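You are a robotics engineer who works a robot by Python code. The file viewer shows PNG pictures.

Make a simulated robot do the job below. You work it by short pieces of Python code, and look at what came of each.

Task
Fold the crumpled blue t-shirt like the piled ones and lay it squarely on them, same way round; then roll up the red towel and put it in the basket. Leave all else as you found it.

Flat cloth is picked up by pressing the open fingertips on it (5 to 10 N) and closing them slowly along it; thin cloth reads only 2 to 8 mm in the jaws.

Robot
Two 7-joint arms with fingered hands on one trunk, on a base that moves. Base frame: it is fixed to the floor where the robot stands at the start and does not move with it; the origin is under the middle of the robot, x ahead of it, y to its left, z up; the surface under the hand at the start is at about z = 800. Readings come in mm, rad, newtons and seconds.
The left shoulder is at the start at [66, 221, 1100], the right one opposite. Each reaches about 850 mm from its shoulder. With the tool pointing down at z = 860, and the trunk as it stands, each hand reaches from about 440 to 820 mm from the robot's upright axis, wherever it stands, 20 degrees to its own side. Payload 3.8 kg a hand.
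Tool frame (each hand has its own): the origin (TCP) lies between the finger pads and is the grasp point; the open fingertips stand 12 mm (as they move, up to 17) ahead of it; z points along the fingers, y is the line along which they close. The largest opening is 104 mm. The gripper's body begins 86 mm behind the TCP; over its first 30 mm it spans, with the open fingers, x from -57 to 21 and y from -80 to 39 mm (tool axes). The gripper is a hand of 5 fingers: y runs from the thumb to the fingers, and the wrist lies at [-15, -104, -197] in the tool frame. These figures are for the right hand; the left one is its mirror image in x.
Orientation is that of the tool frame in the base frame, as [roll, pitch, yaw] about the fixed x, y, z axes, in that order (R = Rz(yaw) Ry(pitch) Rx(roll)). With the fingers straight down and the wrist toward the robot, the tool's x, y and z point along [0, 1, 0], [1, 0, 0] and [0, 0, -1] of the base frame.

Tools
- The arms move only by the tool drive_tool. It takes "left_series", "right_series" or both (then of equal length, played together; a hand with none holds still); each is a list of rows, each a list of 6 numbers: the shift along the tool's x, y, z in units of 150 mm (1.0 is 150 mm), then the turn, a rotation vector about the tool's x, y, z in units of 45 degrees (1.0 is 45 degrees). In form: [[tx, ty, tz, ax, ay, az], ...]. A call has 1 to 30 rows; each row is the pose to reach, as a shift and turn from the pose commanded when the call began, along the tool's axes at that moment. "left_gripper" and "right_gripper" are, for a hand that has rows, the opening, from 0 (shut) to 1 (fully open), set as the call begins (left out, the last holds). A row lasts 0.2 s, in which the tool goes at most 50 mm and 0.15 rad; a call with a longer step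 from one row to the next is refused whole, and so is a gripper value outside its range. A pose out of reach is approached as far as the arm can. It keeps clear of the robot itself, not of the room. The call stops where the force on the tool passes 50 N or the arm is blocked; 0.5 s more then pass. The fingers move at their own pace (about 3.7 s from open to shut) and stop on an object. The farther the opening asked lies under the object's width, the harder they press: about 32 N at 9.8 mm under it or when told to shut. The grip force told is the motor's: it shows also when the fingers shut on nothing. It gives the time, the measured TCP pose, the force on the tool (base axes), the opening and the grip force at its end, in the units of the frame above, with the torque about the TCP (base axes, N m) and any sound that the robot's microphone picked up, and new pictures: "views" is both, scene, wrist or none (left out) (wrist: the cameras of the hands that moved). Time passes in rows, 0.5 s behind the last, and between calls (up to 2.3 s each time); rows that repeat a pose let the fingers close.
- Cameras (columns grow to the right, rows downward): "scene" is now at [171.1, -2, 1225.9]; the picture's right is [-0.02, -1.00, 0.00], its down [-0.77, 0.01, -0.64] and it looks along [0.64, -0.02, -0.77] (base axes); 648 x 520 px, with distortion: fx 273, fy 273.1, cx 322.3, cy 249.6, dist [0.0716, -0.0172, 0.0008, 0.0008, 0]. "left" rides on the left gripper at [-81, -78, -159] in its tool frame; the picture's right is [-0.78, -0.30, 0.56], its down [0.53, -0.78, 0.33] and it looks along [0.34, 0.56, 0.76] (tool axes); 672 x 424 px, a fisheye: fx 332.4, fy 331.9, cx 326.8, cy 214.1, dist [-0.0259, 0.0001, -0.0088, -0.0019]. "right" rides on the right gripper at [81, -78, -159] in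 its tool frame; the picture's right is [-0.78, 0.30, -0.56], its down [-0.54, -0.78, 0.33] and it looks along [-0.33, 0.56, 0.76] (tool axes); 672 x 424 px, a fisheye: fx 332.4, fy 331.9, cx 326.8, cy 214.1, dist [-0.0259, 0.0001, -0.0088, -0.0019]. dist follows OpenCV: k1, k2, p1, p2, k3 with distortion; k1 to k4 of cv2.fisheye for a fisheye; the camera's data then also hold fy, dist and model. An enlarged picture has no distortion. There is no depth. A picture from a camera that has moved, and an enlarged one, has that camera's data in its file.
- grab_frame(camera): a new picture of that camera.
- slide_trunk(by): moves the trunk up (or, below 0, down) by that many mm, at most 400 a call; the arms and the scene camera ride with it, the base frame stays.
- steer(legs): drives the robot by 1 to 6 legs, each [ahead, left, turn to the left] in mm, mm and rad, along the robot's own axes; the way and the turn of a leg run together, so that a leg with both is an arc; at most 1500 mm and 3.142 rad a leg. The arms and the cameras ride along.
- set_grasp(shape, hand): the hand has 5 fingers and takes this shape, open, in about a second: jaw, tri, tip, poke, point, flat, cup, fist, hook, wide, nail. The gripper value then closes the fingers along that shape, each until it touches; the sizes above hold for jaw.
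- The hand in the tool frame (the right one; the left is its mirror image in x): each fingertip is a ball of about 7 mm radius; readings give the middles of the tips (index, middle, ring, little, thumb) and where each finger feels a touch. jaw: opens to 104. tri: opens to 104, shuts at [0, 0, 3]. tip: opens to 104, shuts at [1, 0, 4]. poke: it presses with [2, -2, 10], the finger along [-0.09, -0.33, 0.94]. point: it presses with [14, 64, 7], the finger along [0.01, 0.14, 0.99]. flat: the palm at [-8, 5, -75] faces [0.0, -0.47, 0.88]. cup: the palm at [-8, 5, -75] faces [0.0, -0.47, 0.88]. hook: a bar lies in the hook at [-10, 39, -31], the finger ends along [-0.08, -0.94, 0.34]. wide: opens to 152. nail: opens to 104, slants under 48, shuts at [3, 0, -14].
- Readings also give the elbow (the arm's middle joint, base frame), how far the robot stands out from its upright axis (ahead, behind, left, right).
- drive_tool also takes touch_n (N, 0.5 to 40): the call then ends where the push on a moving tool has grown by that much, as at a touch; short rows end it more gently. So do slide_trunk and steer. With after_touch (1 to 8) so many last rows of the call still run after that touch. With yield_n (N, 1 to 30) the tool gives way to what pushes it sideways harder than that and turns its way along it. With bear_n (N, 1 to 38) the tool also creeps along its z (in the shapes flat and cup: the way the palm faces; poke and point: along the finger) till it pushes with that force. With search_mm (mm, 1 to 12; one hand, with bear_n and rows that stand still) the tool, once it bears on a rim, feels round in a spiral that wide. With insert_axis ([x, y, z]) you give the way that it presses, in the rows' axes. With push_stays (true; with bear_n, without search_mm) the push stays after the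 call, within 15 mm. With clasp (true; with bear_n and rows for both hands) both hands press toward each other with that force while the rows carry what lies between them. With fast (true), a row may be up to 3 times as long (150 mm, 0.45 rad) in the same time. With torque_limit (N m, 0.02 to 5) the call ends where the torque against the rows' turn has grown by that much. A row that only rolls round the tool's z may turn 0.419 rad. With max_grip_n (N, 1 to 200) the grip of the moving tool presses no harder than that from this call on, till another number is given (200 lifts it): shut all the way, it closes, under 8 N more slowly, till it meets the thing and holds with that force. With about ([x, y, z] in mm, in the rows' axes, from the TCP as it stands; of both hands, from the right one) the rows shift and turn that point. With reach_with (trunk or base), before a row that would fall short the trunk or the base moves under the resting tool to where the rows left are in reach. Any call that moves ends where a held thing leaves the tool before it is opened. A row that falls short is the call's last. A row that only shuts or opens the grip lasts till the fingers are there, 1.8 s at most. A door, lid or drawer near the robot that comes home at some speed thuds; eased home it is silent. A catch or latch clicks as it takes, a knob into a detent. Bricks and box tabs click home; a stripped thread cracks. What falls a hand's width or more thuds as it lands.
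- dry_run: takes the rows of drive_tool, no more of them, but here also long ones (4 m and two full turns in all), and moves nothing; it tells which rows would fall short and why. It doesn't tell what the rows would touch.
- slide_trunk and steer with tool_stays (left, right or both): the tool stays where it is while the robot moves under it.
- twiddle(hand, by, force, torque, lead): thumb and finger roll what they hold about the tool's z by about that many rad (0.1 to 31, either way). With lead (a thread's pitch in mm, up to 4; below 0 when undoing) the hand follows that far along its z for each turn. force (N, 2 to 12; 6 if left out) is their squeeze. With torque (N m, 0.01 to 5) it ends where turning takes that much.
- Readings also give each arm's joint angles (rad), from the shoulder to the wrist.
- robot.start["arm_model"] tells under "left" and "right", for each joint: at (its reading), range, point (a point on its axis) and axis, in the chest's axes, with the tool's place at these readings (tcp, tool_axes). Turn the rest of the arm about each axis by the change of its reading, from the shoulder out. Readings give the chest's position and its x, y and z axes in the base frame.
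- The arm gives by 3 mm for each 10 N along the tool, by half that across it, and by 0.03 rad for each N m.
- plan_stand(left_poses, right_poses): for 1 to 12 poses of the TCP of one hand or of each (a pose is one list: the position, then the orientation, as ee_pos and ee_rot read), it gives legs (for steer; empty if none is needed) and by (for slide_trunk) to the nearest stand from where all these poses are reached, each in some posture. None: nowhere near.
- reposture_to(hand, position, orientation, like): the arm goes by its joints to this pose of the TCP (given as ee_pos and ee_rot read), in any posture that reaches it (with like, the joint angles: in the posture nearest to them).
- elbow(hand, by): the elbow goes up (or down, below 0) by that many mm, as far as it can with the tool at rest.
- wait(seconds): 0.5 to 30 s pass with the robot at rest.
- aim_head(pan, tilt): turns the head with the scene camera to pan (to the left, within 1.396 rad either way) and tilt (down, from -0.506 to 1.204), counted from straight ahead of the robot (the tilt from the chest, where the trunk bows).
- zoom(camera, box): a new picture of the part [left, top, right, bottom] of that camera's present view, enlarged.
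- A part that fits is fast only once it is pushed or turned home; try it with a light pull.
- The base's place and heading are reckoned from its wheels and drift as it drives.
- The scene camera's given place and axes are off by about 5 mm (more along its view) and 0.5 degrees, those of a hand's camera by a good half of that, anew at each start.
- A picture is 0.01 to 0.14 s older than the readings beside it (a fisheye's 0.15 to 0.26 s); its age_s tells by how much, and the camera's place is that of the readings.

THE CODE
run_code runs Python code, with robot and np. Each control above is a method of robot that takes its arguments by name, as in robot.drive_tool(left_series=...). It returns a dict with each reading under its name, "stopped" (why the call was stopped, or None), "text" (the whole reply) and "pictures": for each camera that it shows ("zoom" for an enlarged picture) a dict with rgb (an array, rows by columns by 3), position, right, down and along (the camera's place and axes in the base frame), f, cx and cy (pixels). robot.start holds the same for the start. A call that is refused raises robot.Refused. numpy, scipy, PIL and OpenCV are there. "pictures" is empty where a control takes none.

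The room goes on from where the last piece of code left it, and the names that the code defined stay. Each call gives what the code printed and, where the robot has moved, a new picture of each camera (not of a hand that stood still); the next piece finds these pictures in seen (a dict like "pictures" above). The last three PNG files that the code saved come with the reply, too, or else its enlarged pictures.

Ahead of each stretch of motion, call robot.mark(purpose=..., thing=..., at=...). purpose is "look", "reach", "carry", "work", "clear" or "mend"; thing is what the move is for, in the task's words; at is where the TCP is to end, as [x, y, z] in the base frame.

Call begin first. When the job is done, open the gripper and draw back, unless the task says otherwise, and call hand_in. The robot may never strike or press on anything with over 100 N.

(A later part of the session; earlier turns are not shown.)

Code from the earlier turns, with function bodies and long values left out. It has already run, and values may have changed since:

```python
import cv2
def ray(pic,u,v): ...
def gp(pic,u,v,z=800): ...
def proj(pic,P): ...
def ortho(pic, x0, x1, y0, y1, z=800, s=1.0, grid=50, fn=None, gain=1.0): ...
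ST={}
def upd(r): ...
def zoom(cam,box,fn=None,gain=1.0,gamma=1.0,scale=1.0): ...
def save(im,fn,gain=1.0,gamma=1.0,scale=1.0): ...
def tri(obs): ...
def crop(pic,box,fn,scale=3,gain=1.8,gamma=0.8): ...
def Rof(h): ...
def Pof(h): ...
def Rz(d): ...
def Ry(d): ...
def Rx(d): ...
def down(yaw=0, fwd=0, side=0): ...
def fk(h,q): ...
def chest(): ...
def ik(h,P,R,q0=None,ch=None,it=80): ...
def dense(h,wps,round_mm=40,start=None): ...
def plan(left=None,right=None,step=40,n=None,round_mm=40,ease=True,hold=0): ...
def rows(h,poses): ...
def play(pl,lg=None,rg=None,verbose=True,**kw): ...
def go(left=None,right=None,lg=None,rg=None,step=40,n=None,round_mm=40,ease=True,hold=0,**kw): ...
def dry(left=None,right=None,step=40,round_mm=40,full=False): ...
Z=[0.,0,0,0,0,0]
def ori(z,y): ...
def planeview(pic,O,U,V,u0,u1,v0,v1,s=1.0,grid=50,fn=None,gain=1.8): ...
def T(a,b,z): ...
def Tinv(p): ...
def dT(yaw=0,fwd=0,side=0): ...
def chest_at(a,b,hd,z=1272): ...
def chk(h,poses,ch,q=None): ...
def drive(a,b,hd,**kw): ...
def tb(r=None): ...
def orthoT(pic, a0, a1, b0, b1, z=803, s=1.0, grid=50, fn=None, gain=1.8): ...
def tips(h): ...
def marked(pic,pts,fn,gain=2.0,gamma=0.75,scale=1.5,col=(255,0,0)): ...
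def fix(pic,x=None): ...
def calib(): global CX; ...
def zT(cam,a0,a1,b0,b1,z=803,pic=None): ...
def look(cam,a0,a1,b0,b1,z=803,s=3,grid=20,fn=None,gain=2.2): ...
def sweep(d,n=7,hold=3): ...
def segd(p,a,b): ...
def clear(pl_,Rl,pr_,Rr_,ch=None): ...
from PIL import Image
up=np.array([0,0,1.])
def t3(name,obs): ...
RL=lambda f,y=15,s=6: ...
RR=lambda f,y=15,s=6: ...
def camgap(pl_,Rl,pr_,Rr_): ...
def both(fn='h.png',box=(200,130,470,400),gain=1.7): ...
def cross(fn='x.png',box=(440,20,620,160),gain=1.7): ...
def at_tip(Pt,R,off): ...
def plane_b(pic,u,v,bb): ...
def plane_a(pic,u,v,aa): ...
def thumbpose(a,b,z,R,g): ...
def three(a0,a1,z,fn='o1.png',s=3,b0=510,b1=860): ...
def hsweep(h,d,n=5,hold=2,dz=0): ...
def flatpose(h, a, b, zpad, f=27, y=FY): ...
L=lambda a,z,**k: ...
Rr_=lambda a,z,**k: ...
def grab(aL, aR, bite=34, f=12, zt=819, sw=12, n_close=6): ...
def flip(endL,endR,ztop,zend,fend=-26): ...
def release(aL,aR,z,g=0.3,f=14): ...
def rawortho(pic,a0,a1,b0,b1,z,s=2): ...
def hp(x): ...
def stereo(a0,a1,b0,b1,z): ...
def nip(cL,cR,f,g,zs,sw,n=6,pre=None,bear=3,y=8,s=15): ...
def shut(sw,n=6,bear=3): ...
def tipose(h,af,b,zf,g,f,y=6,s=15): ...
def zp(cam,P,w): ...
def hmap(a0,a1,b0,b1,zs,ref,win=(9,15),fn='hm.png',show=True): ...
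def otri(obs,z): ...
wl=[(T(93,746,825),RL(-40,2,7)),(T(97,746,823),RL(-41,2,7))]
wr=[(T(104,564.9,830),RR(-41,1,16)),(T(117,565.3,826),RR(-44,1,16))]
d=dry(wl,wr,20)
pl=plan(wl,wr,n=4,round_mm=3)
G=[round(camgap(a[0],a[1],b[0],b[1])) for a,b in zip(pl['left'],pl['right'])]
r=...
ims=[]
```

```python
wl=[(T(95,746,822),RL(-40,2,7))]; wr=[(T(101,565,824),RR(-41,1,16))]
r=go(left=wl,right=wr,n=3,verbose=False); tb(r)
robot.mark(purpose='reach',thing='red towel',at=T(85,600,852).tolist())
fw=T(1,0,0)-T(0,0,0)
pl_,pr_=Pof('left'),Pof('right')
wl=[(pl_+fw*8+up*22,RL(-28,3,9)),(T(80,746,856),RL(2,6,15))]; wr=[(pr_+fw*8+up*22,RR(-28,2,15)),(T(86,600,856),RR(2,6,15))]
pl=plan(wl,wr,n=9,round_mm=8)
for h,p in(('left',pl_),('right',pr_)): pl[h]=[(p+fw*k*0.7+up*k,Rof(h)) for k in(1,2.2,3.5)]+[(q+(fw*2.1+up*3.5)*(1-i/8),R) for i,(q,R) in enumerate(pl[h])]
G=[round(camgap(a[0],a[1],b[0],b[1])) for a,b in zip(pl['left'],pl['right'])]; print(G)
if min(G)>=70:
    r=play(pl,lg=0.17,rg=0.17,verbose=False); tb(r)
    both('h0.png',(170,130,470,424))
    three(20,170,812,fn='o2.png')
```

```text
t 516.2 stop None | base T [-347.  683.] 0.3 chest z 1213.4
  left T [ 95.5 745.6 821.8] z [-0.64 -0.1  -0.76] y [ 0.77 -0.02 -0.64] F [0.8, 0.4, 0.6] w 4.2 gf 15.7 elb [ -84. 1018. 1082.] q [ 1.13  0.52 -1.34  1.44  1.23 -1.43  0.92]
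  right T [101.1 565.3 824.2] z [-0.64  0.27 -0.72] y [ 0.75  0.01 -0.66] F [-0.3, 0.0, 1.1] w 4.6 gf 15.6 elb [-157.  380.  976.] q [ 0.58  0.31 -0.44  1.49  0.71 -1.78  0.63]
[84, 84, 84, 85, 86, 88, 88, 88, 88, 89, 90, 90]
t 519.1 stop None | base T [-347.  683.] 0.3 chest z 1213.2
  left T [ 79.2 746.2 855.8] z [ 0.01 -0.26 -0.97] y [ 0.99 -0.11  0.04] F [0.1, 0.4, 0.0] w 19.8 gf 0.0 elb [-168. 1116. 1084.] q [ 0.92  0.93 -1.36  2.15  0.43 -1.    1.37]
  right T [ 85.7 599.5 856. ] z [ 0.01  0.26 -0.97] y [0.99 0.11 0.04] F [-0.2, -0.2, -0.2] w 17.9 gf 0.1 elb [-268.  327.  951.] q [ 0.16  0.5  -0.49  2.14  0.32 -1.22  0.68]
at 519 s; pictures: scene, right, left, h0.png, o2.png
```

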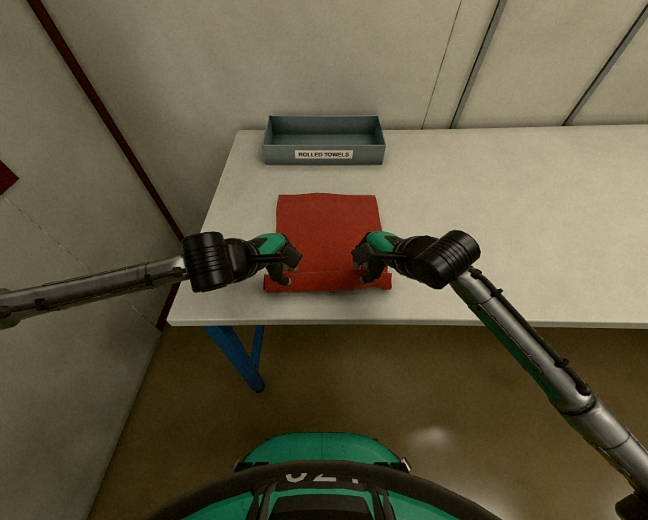

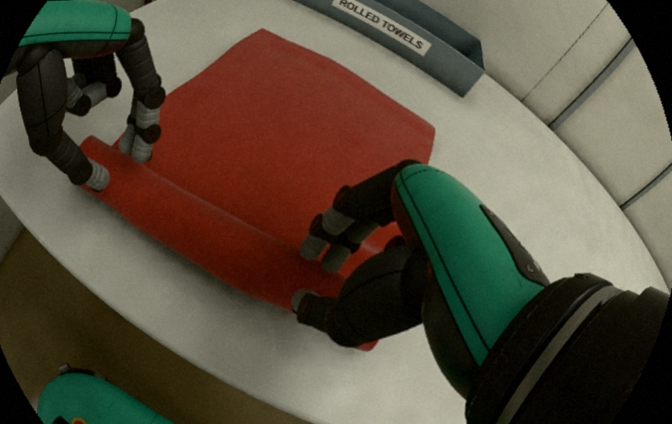

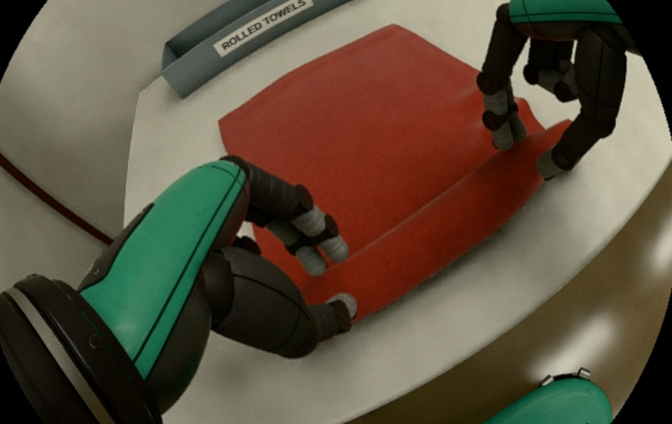

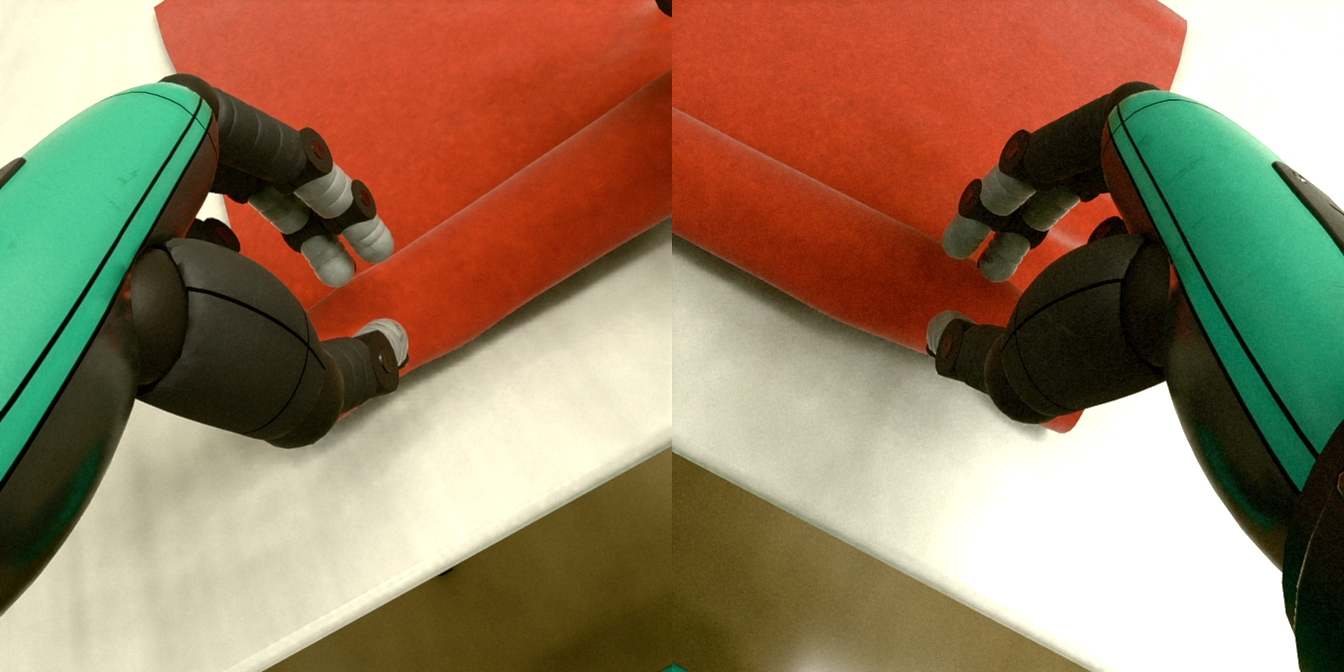

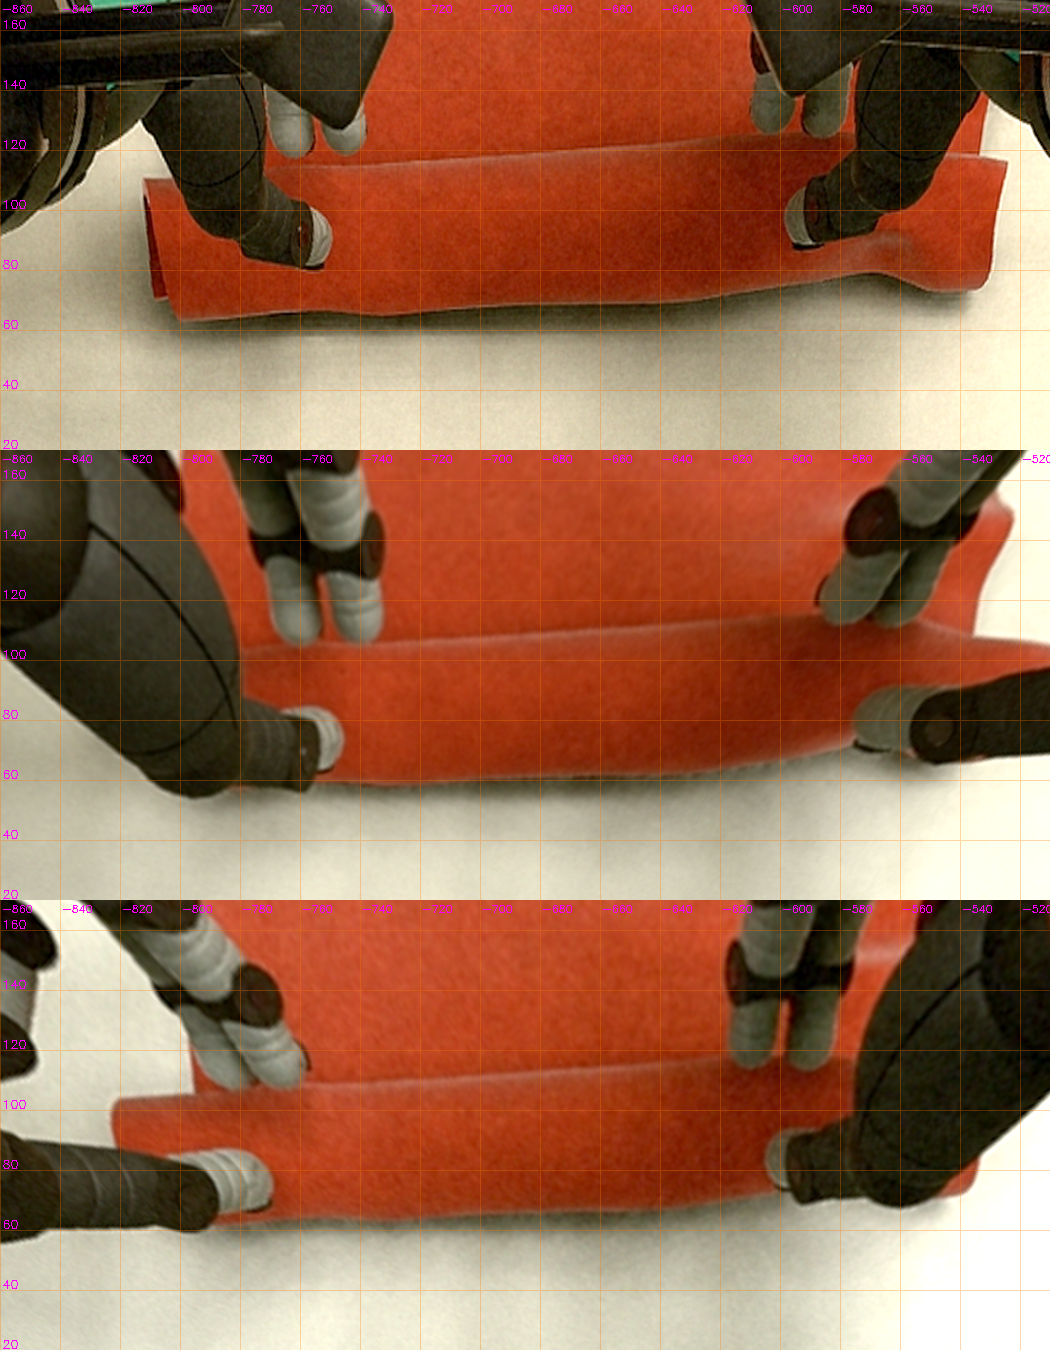

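```python
BB={'left':746,'right':603}
def gaps(pl): return [round(camgap(a[0],a[1],b[0],b[1])) for a,b in zip(pl['left'],pl['right'])]
def safe(pl,wl=None,wr=None,mg=70):
    G=min(gaps(pl)); ok=G>=mg
    if wl is not None:
        import io,contextlib
        with contextlib.redirect_stdout(io.StringIO()): d=dry(wl,wr,25)
        if not d['text'].startswith('every'): print(d['text'][:700]); ok=False
    print('gap',G,'ok',ok); return ok
def showtips():
    for h in('left','right'): print(' ',h,[Tinv(t).round(1) for t in tips(h)[[0,1,4]]])
def nip2(rear,on,behind,zf,f,y=6,s=14,hover=16):
    g=on+behind-15.3; W={}
    for h in('left','right'):
        W[h]=[tipose(h,rear[h]+on,BB[h],zf+hover,g,f,y,s),tipose(h,rear[h]+on,BB[h],zf,g,f,y,s)]
    pl=plan(W['left'],W['right'],14,round_mm=6)
    if not safe(pl,W['left'],W['right']): return None
    robot.mark(purpose='reach',thing='red towel',at=W['right'][-1][0].tolist())
    r=play(pl,lg=g/104,rg=g/104,verbose=False)
    r=robot.drive_tool(left_series=[Z]*3,right_series=[Z]*3,bear_n=2.5); upd(r); tb(r); showtips(); return g
g=nip2({'left':59,'right':72},26,10,818.5,15)
both('h0.png',(230,170,450,390))
```

```text
gap 89 ok True
t 522.0 stop None | base T [-347.  683.] 0.3 chest z 1213.1
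  left T [ 65.7 747.  819.8] z [ 0.22 -0.26 -0.94] y [ 0.96 -0.1   0.26] F [-0.1, 0.1, 1.6] w 22.4 gf 0.0 elb [-198. 1119. 1058.] q [ 0.74  0.94 -1.42  2.16 -0.12 -0.92  1.6 ]
  right T [ 78.9 603.2 820. ] z [ 0.22  0.27 -0.94] y [0.96 0.09 0.26] F [-0.4, -0.2, 1.9] w 20.5 gf 0.0 elb [-324.  327.  947.] q [-0.05  0.51 -0.51  2.13  0.01 -0.87  0.75]
  left [array([ 82.5, 736.5, 822.8]), array([ 85. , 751.6, 818.9]), array([ 48.7, 748.6, 813.6])]
  right [array([ 95. , 613.9, 823.5]), array([ 98.2, 597.4, 818.7]), array([ 62.5, 602.1, 812.5])]
at 522 s; pictures: scene, right, left, h0.png
```

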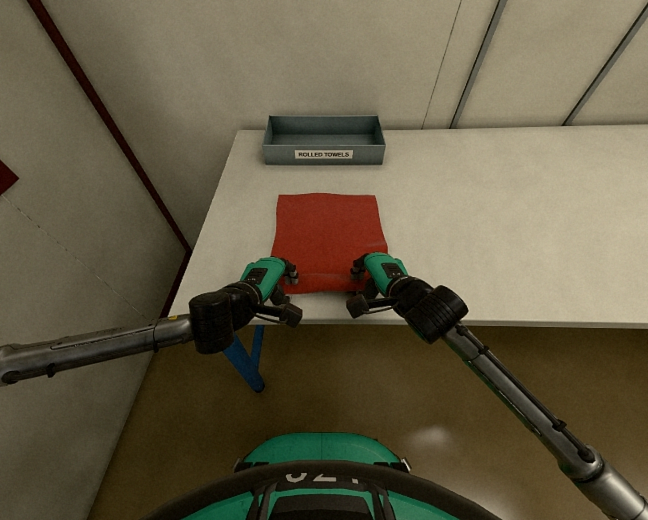

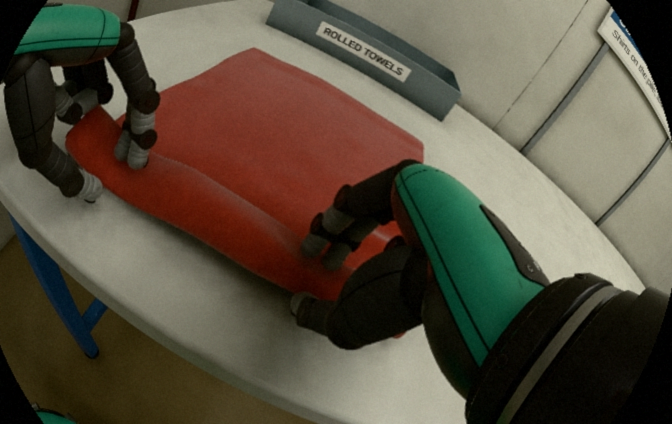

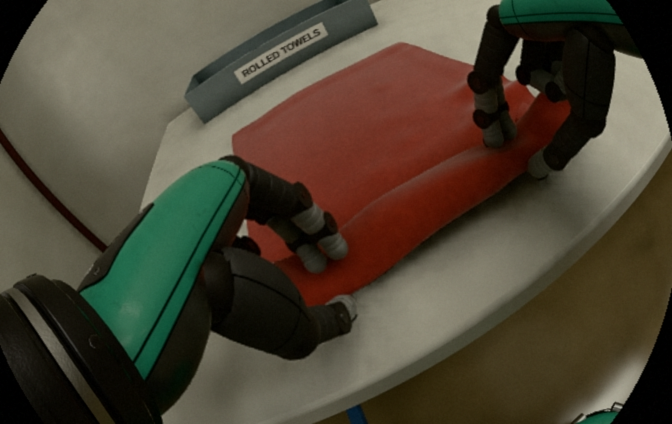

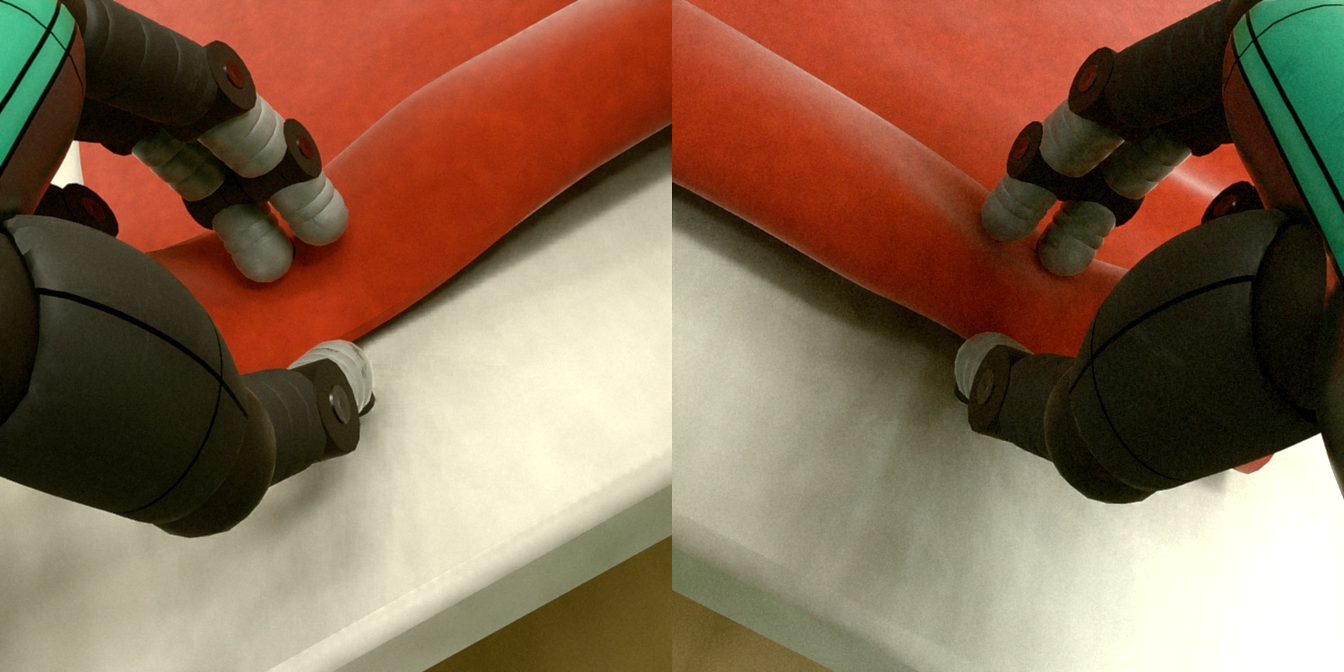

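```python
def shut2(sw,n=4,hold=3,mg=16,dz=0):
    r=robot.drive_tool(left_series=hsweep('left',sw,n,hold,dz),right_series=hsweep('right',sw,n,hold,dz),left_gripper=0,right_gripper=0,max_grip_n=mg); upd(r); tb(r); showtips()
    print(ST['left_fingertips'],ST['right_fingertips']); return r
r=shut2(8,dz=-0.5)
both('h0.png',(230,170,450,390)); cross('x.png',(440,70,600,230))
```

```text
t 523.9 stop None | base T [-347.  683.] 0.3 chest z 1213.2
  left T [ 73.9 745.4 821. ] z [ 0.22 -0.26 -0.94] y [ 0.96 -0.1   0.26] F [1.0, 1.2, 4.0] w 0.0 gf 15.9 elb [-194. 1115. 1058.] q [ 0.75  0.93 -1.41  2.14 -0.1  -0.91  1.58]
  right T [ 86.9 604.9 821.6] z [ 0.23  0.27 -0.93] y [0.96 0.09 0.26] F [-0.2, 0.5, 6.2] w 1.1 gf 15.8 elb [-317.  330.  945.] q [-0.02  0.5  -0.51  2.11  0.02 -0.87  0.74]
  left [array([ 76.4, 736.1, 819.9]), array([ 77.8, 751.7, 817.3]), array([ 72.2, 744.8, 818.4])]
  right [array([ 93.1, 615.9, 821.3]), array([ 98.1, 598.1, 818.2]), array([ 77.6, 606.1, 816.2])]
[[-8.2, 3.1, 4.0], [7.6, 2.1, 2.7], [25.4, -6.8, -58.7], [36.6, -7.7, -64.6], [-0.2, -2.2, 2.2]] [[9.4, 6.9, 4.7], [-9.1, 9.2, 3.9], [-25.0, -7.6, -60.1], [-35.8, -7.0, -65.8], [1.3, -10.2, 3.2]]
at 524 s; pictures: scene, right, left, h0.png, x.png
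```

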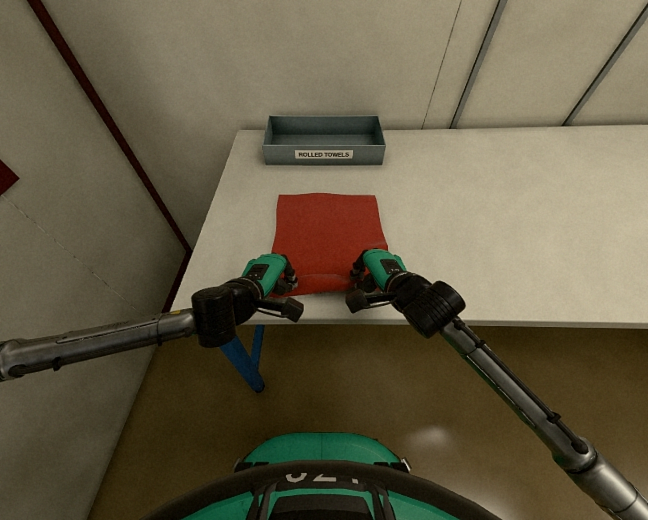

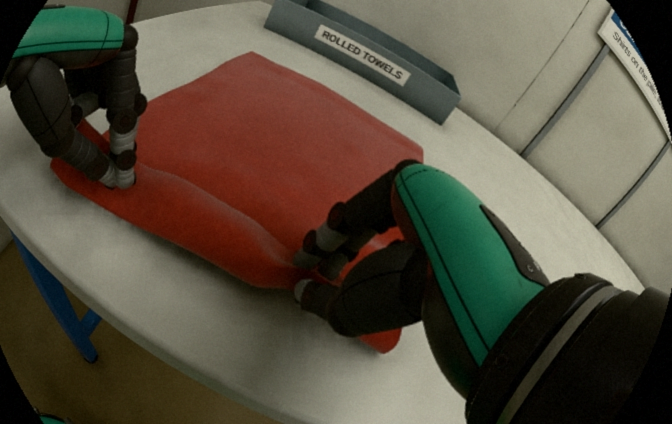

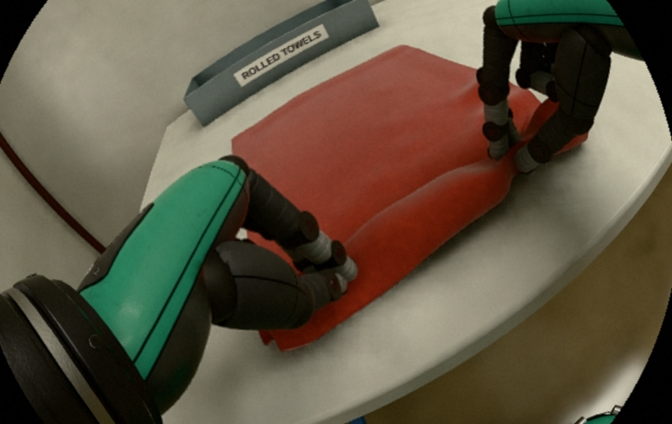

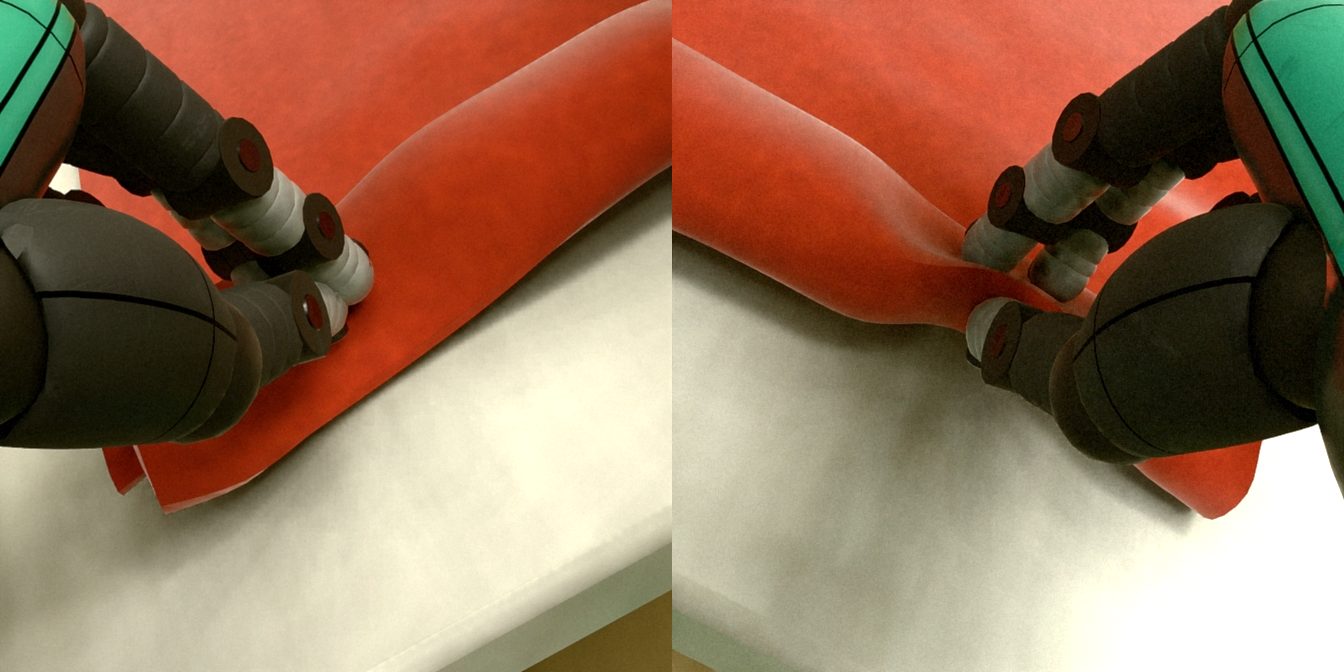

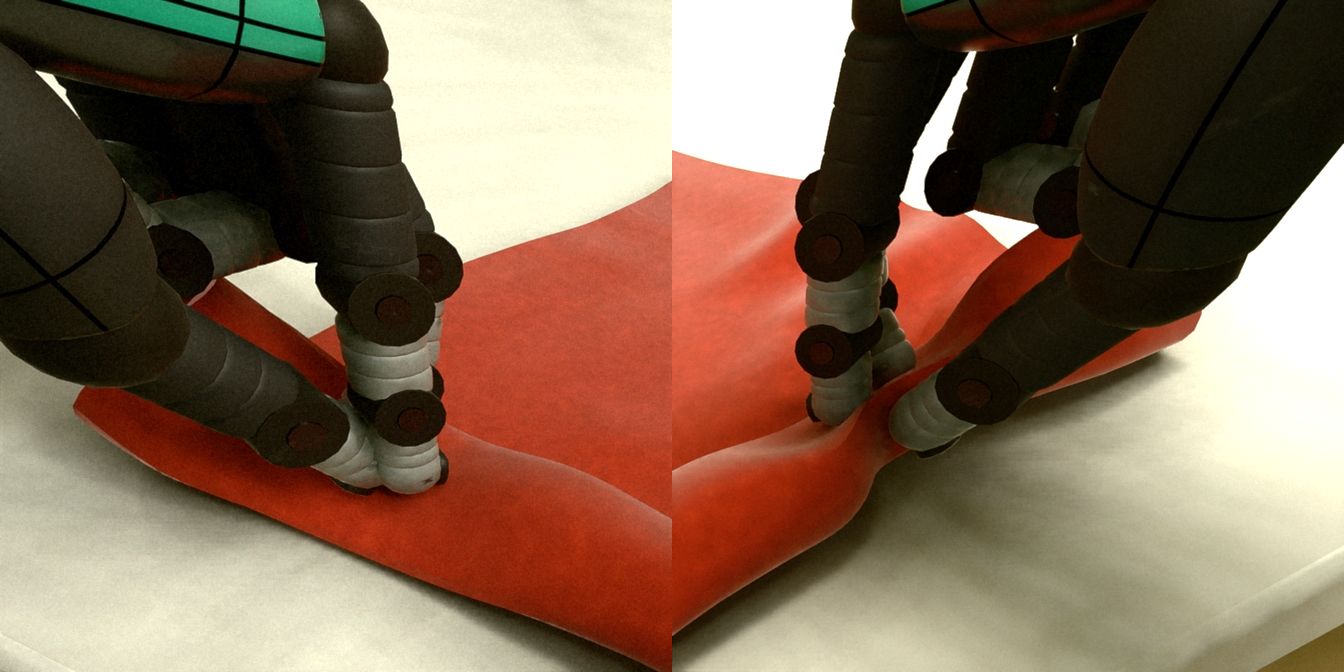

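```python
robot.mark(purpose='mend',thing='red towel',at=T(60,746,820).tolist())
p0,R0_=Pof('left'),Rof('left')
r=play({'left':[(p0+up*6,R0_),(p0+up*11,R0_)]},verbose=False)
wl=[tipose('left',80,746,833,26,20,6,13)]
pl=plan(wl,None,n=5); print([round(camgap(a[0],a[1],Pof('right'),Rof('right'))) for a in pl['left']])
r=play(pl,lg=0.25,verbose=False); tb(r); showtips()
three(20,140,810,fn='o2.png')
```

```text
[88, 89, 91, 93, 94]
t 526.5 stop None | base T [-347.  683.] 0.3 chest z 1213.2
  left T [ 58.4 746.7 832.2] z [ 0.31 -0.25 -0.92] y [ 0.93 -0.1   0.35] F [-0.2, 0.2, 0.2] w 25.8 gf 0.1 elb [-208. 1121. 1054.] q [ 0.67  0.96 -1.41  2.21 -0.28 -0.96  1.64]
  right T [ 87.  604.5 821.5] z [ 0.23  0.27 -0.93] y [0.96 0.09 0.26] F [-0.4, 1.1, 6.2] w 1.1 gf 15.7 elb [-317.  330.  945.] q [-0.02  0.5  -0.51  2.11  0.02 -0.86  0.74]
  left [array([ 76.3, 734.4, 836.8]), array([ 80.8, 751.3, 834.9]), array([ 39.6, 748. , 822. ])]
  right [array([ 93.2, 615.5, 821.2]), array([ 98.1, 597.7, 818.1]), array([ 77.7, 605.7, 816.1])]
at 526 s; pictures: scene, left, o2.png
```

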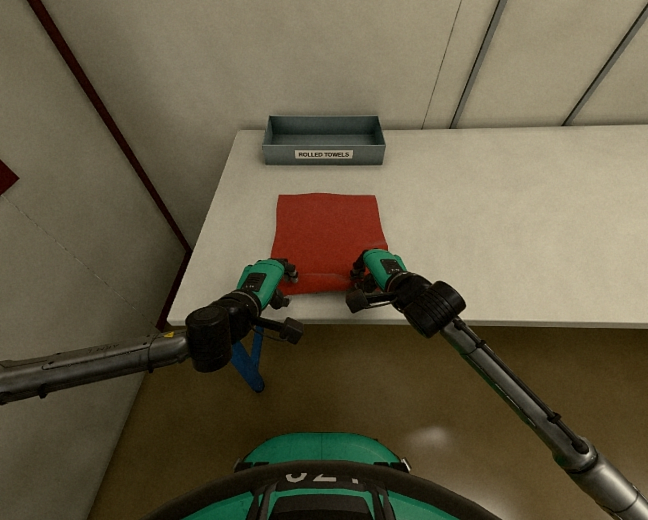

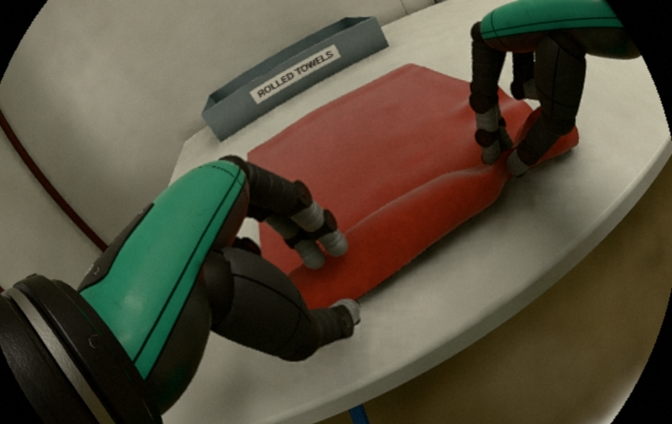

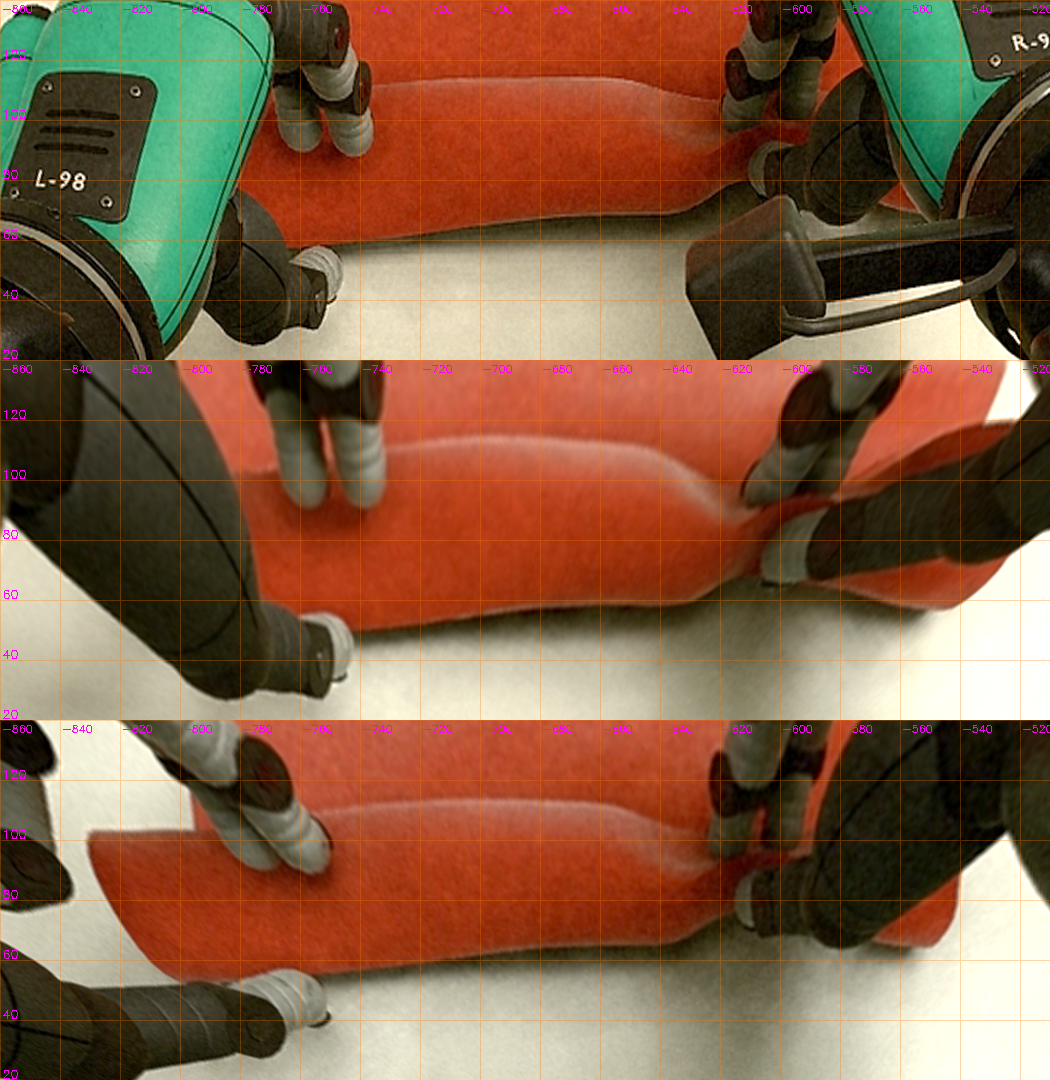

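```python
r=go(left=[tipose('left',80,746,818.2,26,20,6,13)],n=3,verbose=False); tb(r); showtips()
r=robot.drive_tool(left_series=hsweep('left',9,5,3,dz=-1.0),left_gripper=0,max_grip_n=16); upd(r); tb(r); showtips()
both('h0.png',(230,170,450,390)); cross('x.png',(440,70,600,230))
```

```text
t 527.5 stop None | base T [-347.  683.] 0.3 chest z 1213.3
  left T [ 58.5 745.3 818.5] z [ 0.31 -0.26 -0.91] y [ 0.93 -0.09  0.35] F [-0.8, 0.5, 4.0] w 25.8 gf 0.0 elb [-211. 1117. 1048.] q [ 0.65  0.94 -1.41  2.17 -0.32 -0.93  1.67]
  right T [ 86.8 604.5 821.5] z [ 0.23  0.27 -0.93] y [0.96 0.09 0.26] F [0.0, 1.2, 5.7] w 1.1 gf 15.6 elb [-317.  330.  945.] q [-0.02  0.5  -0.51  2.11  0.02 -0.86  0.74]
   | left_touch: [-, -, -, -, [4.7, -21.7, 11.0]]
  left [array([ 76.4, 733.1, 823.2]), array([ 80.8, 750.5, 819.8]), array([ 40.8, 746.4, 808.5])]
  right [array([ 93. , 616.1, 820.9]), array([ 97.9, 597.7, 818.1]), array([ 77.5, 605.7, 816.1])]
t 529.6 stop None | base T [-347.  683.] 0.3 chest z 1213.2
  left T [ 67.3 743.5 817.7] z [ 0.32 -0.26 -0.91] y [ 0.93 -0.1   0.35] F [-0.1, -0.3, 4.2] w 0.0 gf 16.4 elb [-207. 1114. 1046.] q [ 0.66  0.92 -1.4   2.14 -0.31 -0.92  1.66]
  right T [ 86.8 604.4 821.6] z [ 0.23  0.27 -0.93] y [0.96 0.09 0.26] F [-0.3, 1.2, 6.1] w 1.1 gf 16.2 elb [-317.  330.  945.] q [-0.02  0.5  -0.51  2.11  0.02 -0.86  0.74]
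  left [array([ 66.7, 735. , 816.9]), array([ 77. , 749.7, 817.1]), array([ 71. , 744.9, 818.9])]
  right [array([ 93., 616., 821.]), array([ 97.9, 597.6, 818.2]), array([ 77.5, 605.6, 816.2])]
at 530 s; pictures: scene, left, h0.png, x.png
```

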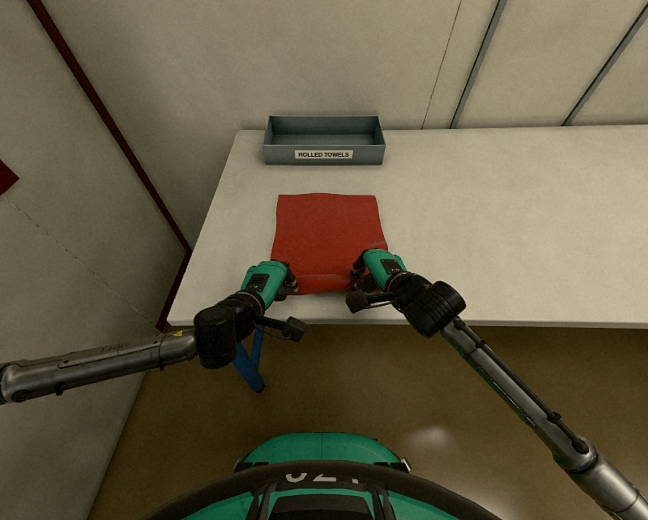

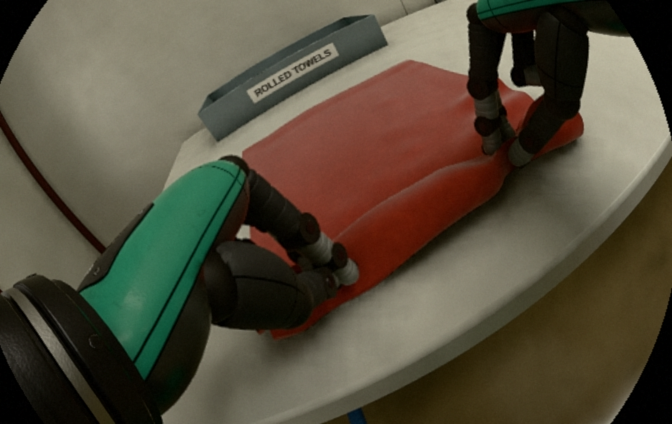

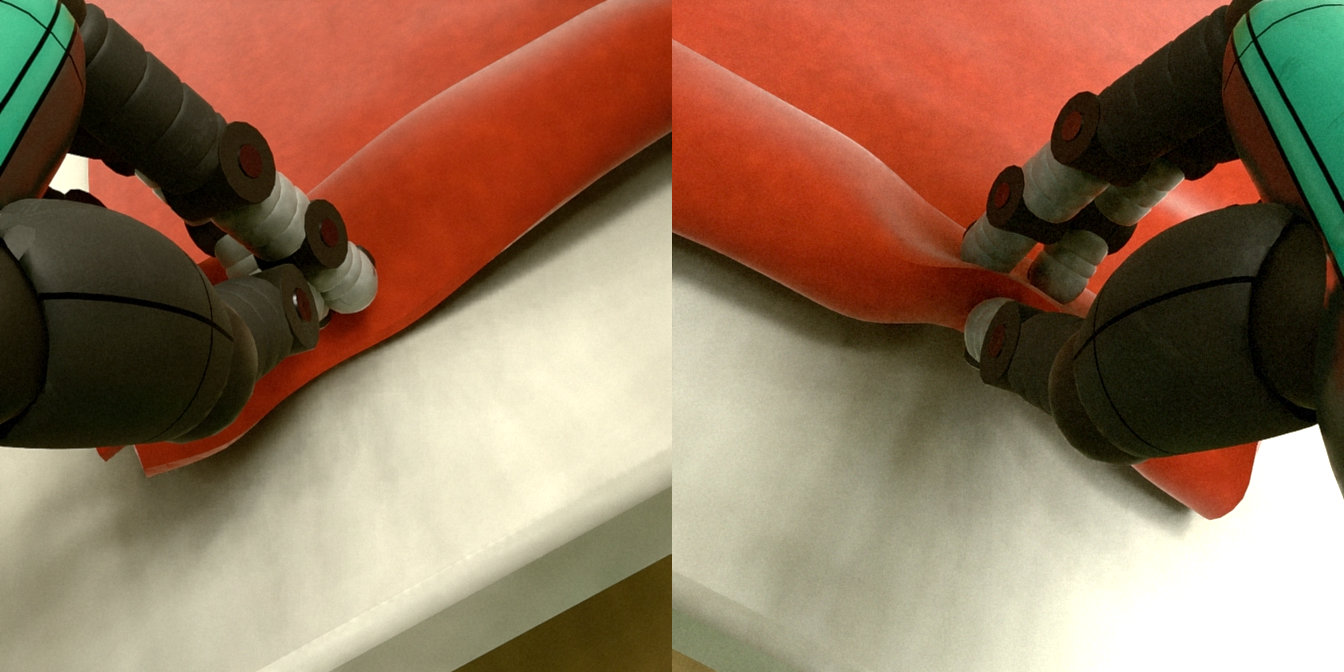

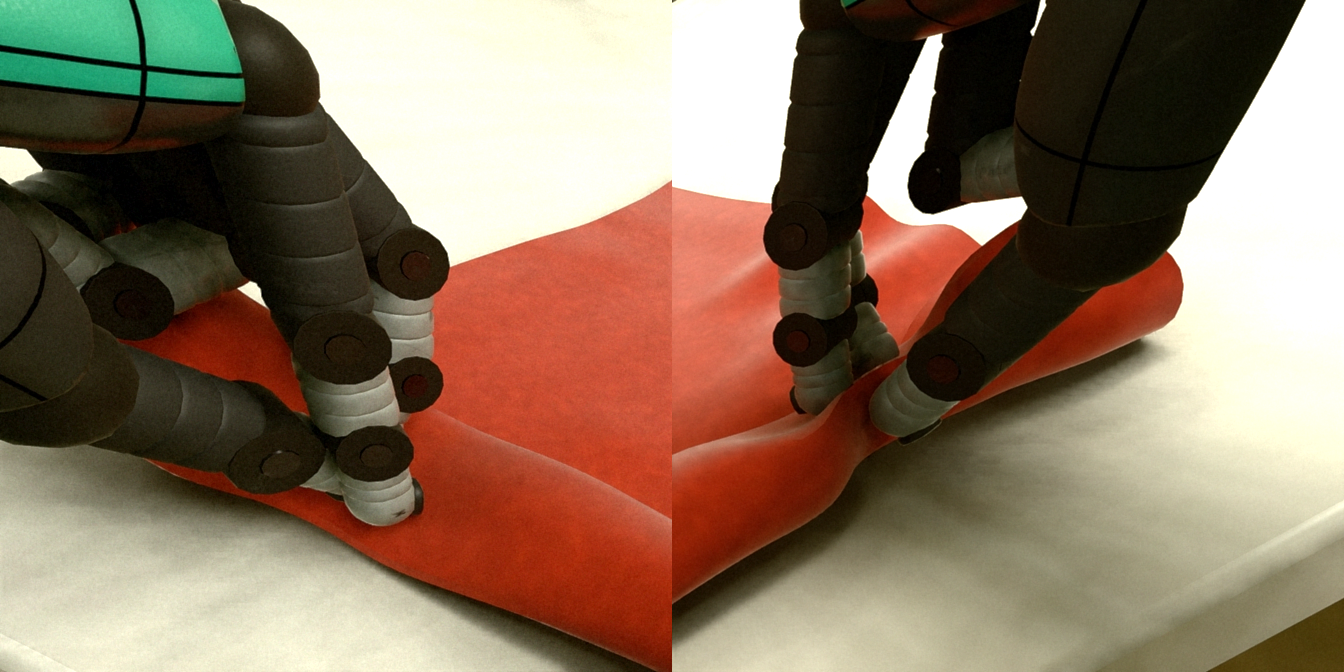

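```python
robot.mark(purpose='mend',thing='red towel',at=T(104,604,848).tolist())
p0,R0_=Pof('left'),Rof('left')
r=play({'left':[(p0+up*7,R0_),(p0+up*14,R0_)]},verbose=False)
wl=[tipose('left',92,741,842,36,14,6,14)]
wr=[(T(91,604.5,836),RR(10,6,14)),(T(104,604.5,849),RR(2,5,15))]
pl=plan(wl,wr,n=6,round_mm=4)
if safe(pl,wl,wr):
    r=play(pl,lg=0.345,verbose=False); tb(r); showtips()
    both('h0.png',(170,130,470,424))
    three(20,160,815,fn='o2.png')
```

```text
gap 90 ok True
t 532.2 stop None | base T [-347.  683.] 0.3 chest z 1214.2
  left T [ 65.9 741.5 841.6] z [ 0.21 -0.27 -0.94] y [ 0.96 -0.1   0.24] F [-0.2, 0.4, 0.1] w 37.6 gf 0.1 elb [-193. 1119. 1065.] q [ 0.77  0.95 -1.4   2.2  -0.03 -0.96  1.56]
  right T [104.1 603.8 845.4] z [ 0.01  0.25 -0.97] y [1.   0.09 0.03] F [-0.1, -0.1, -0.4] w 0.0 gf 15.8 elb [-257.  341.  948.] q [ 0.21  0.46 -0.51  2.05  0.3  -1.21  0.67]
  left [array([ 89.2, 729.9, 846.4]), array([ 91.6, 745.9, 843.3]), array([ 41.6, 742.8, 832. ])]
  right [array([108.2, 613.4, 842.5]), array([112. , 597.1, 840.8]), array([ 93.4, 603.9, 842.3])]
at 532 s; pictures: scene, right, left, h0.png, o2.png
```

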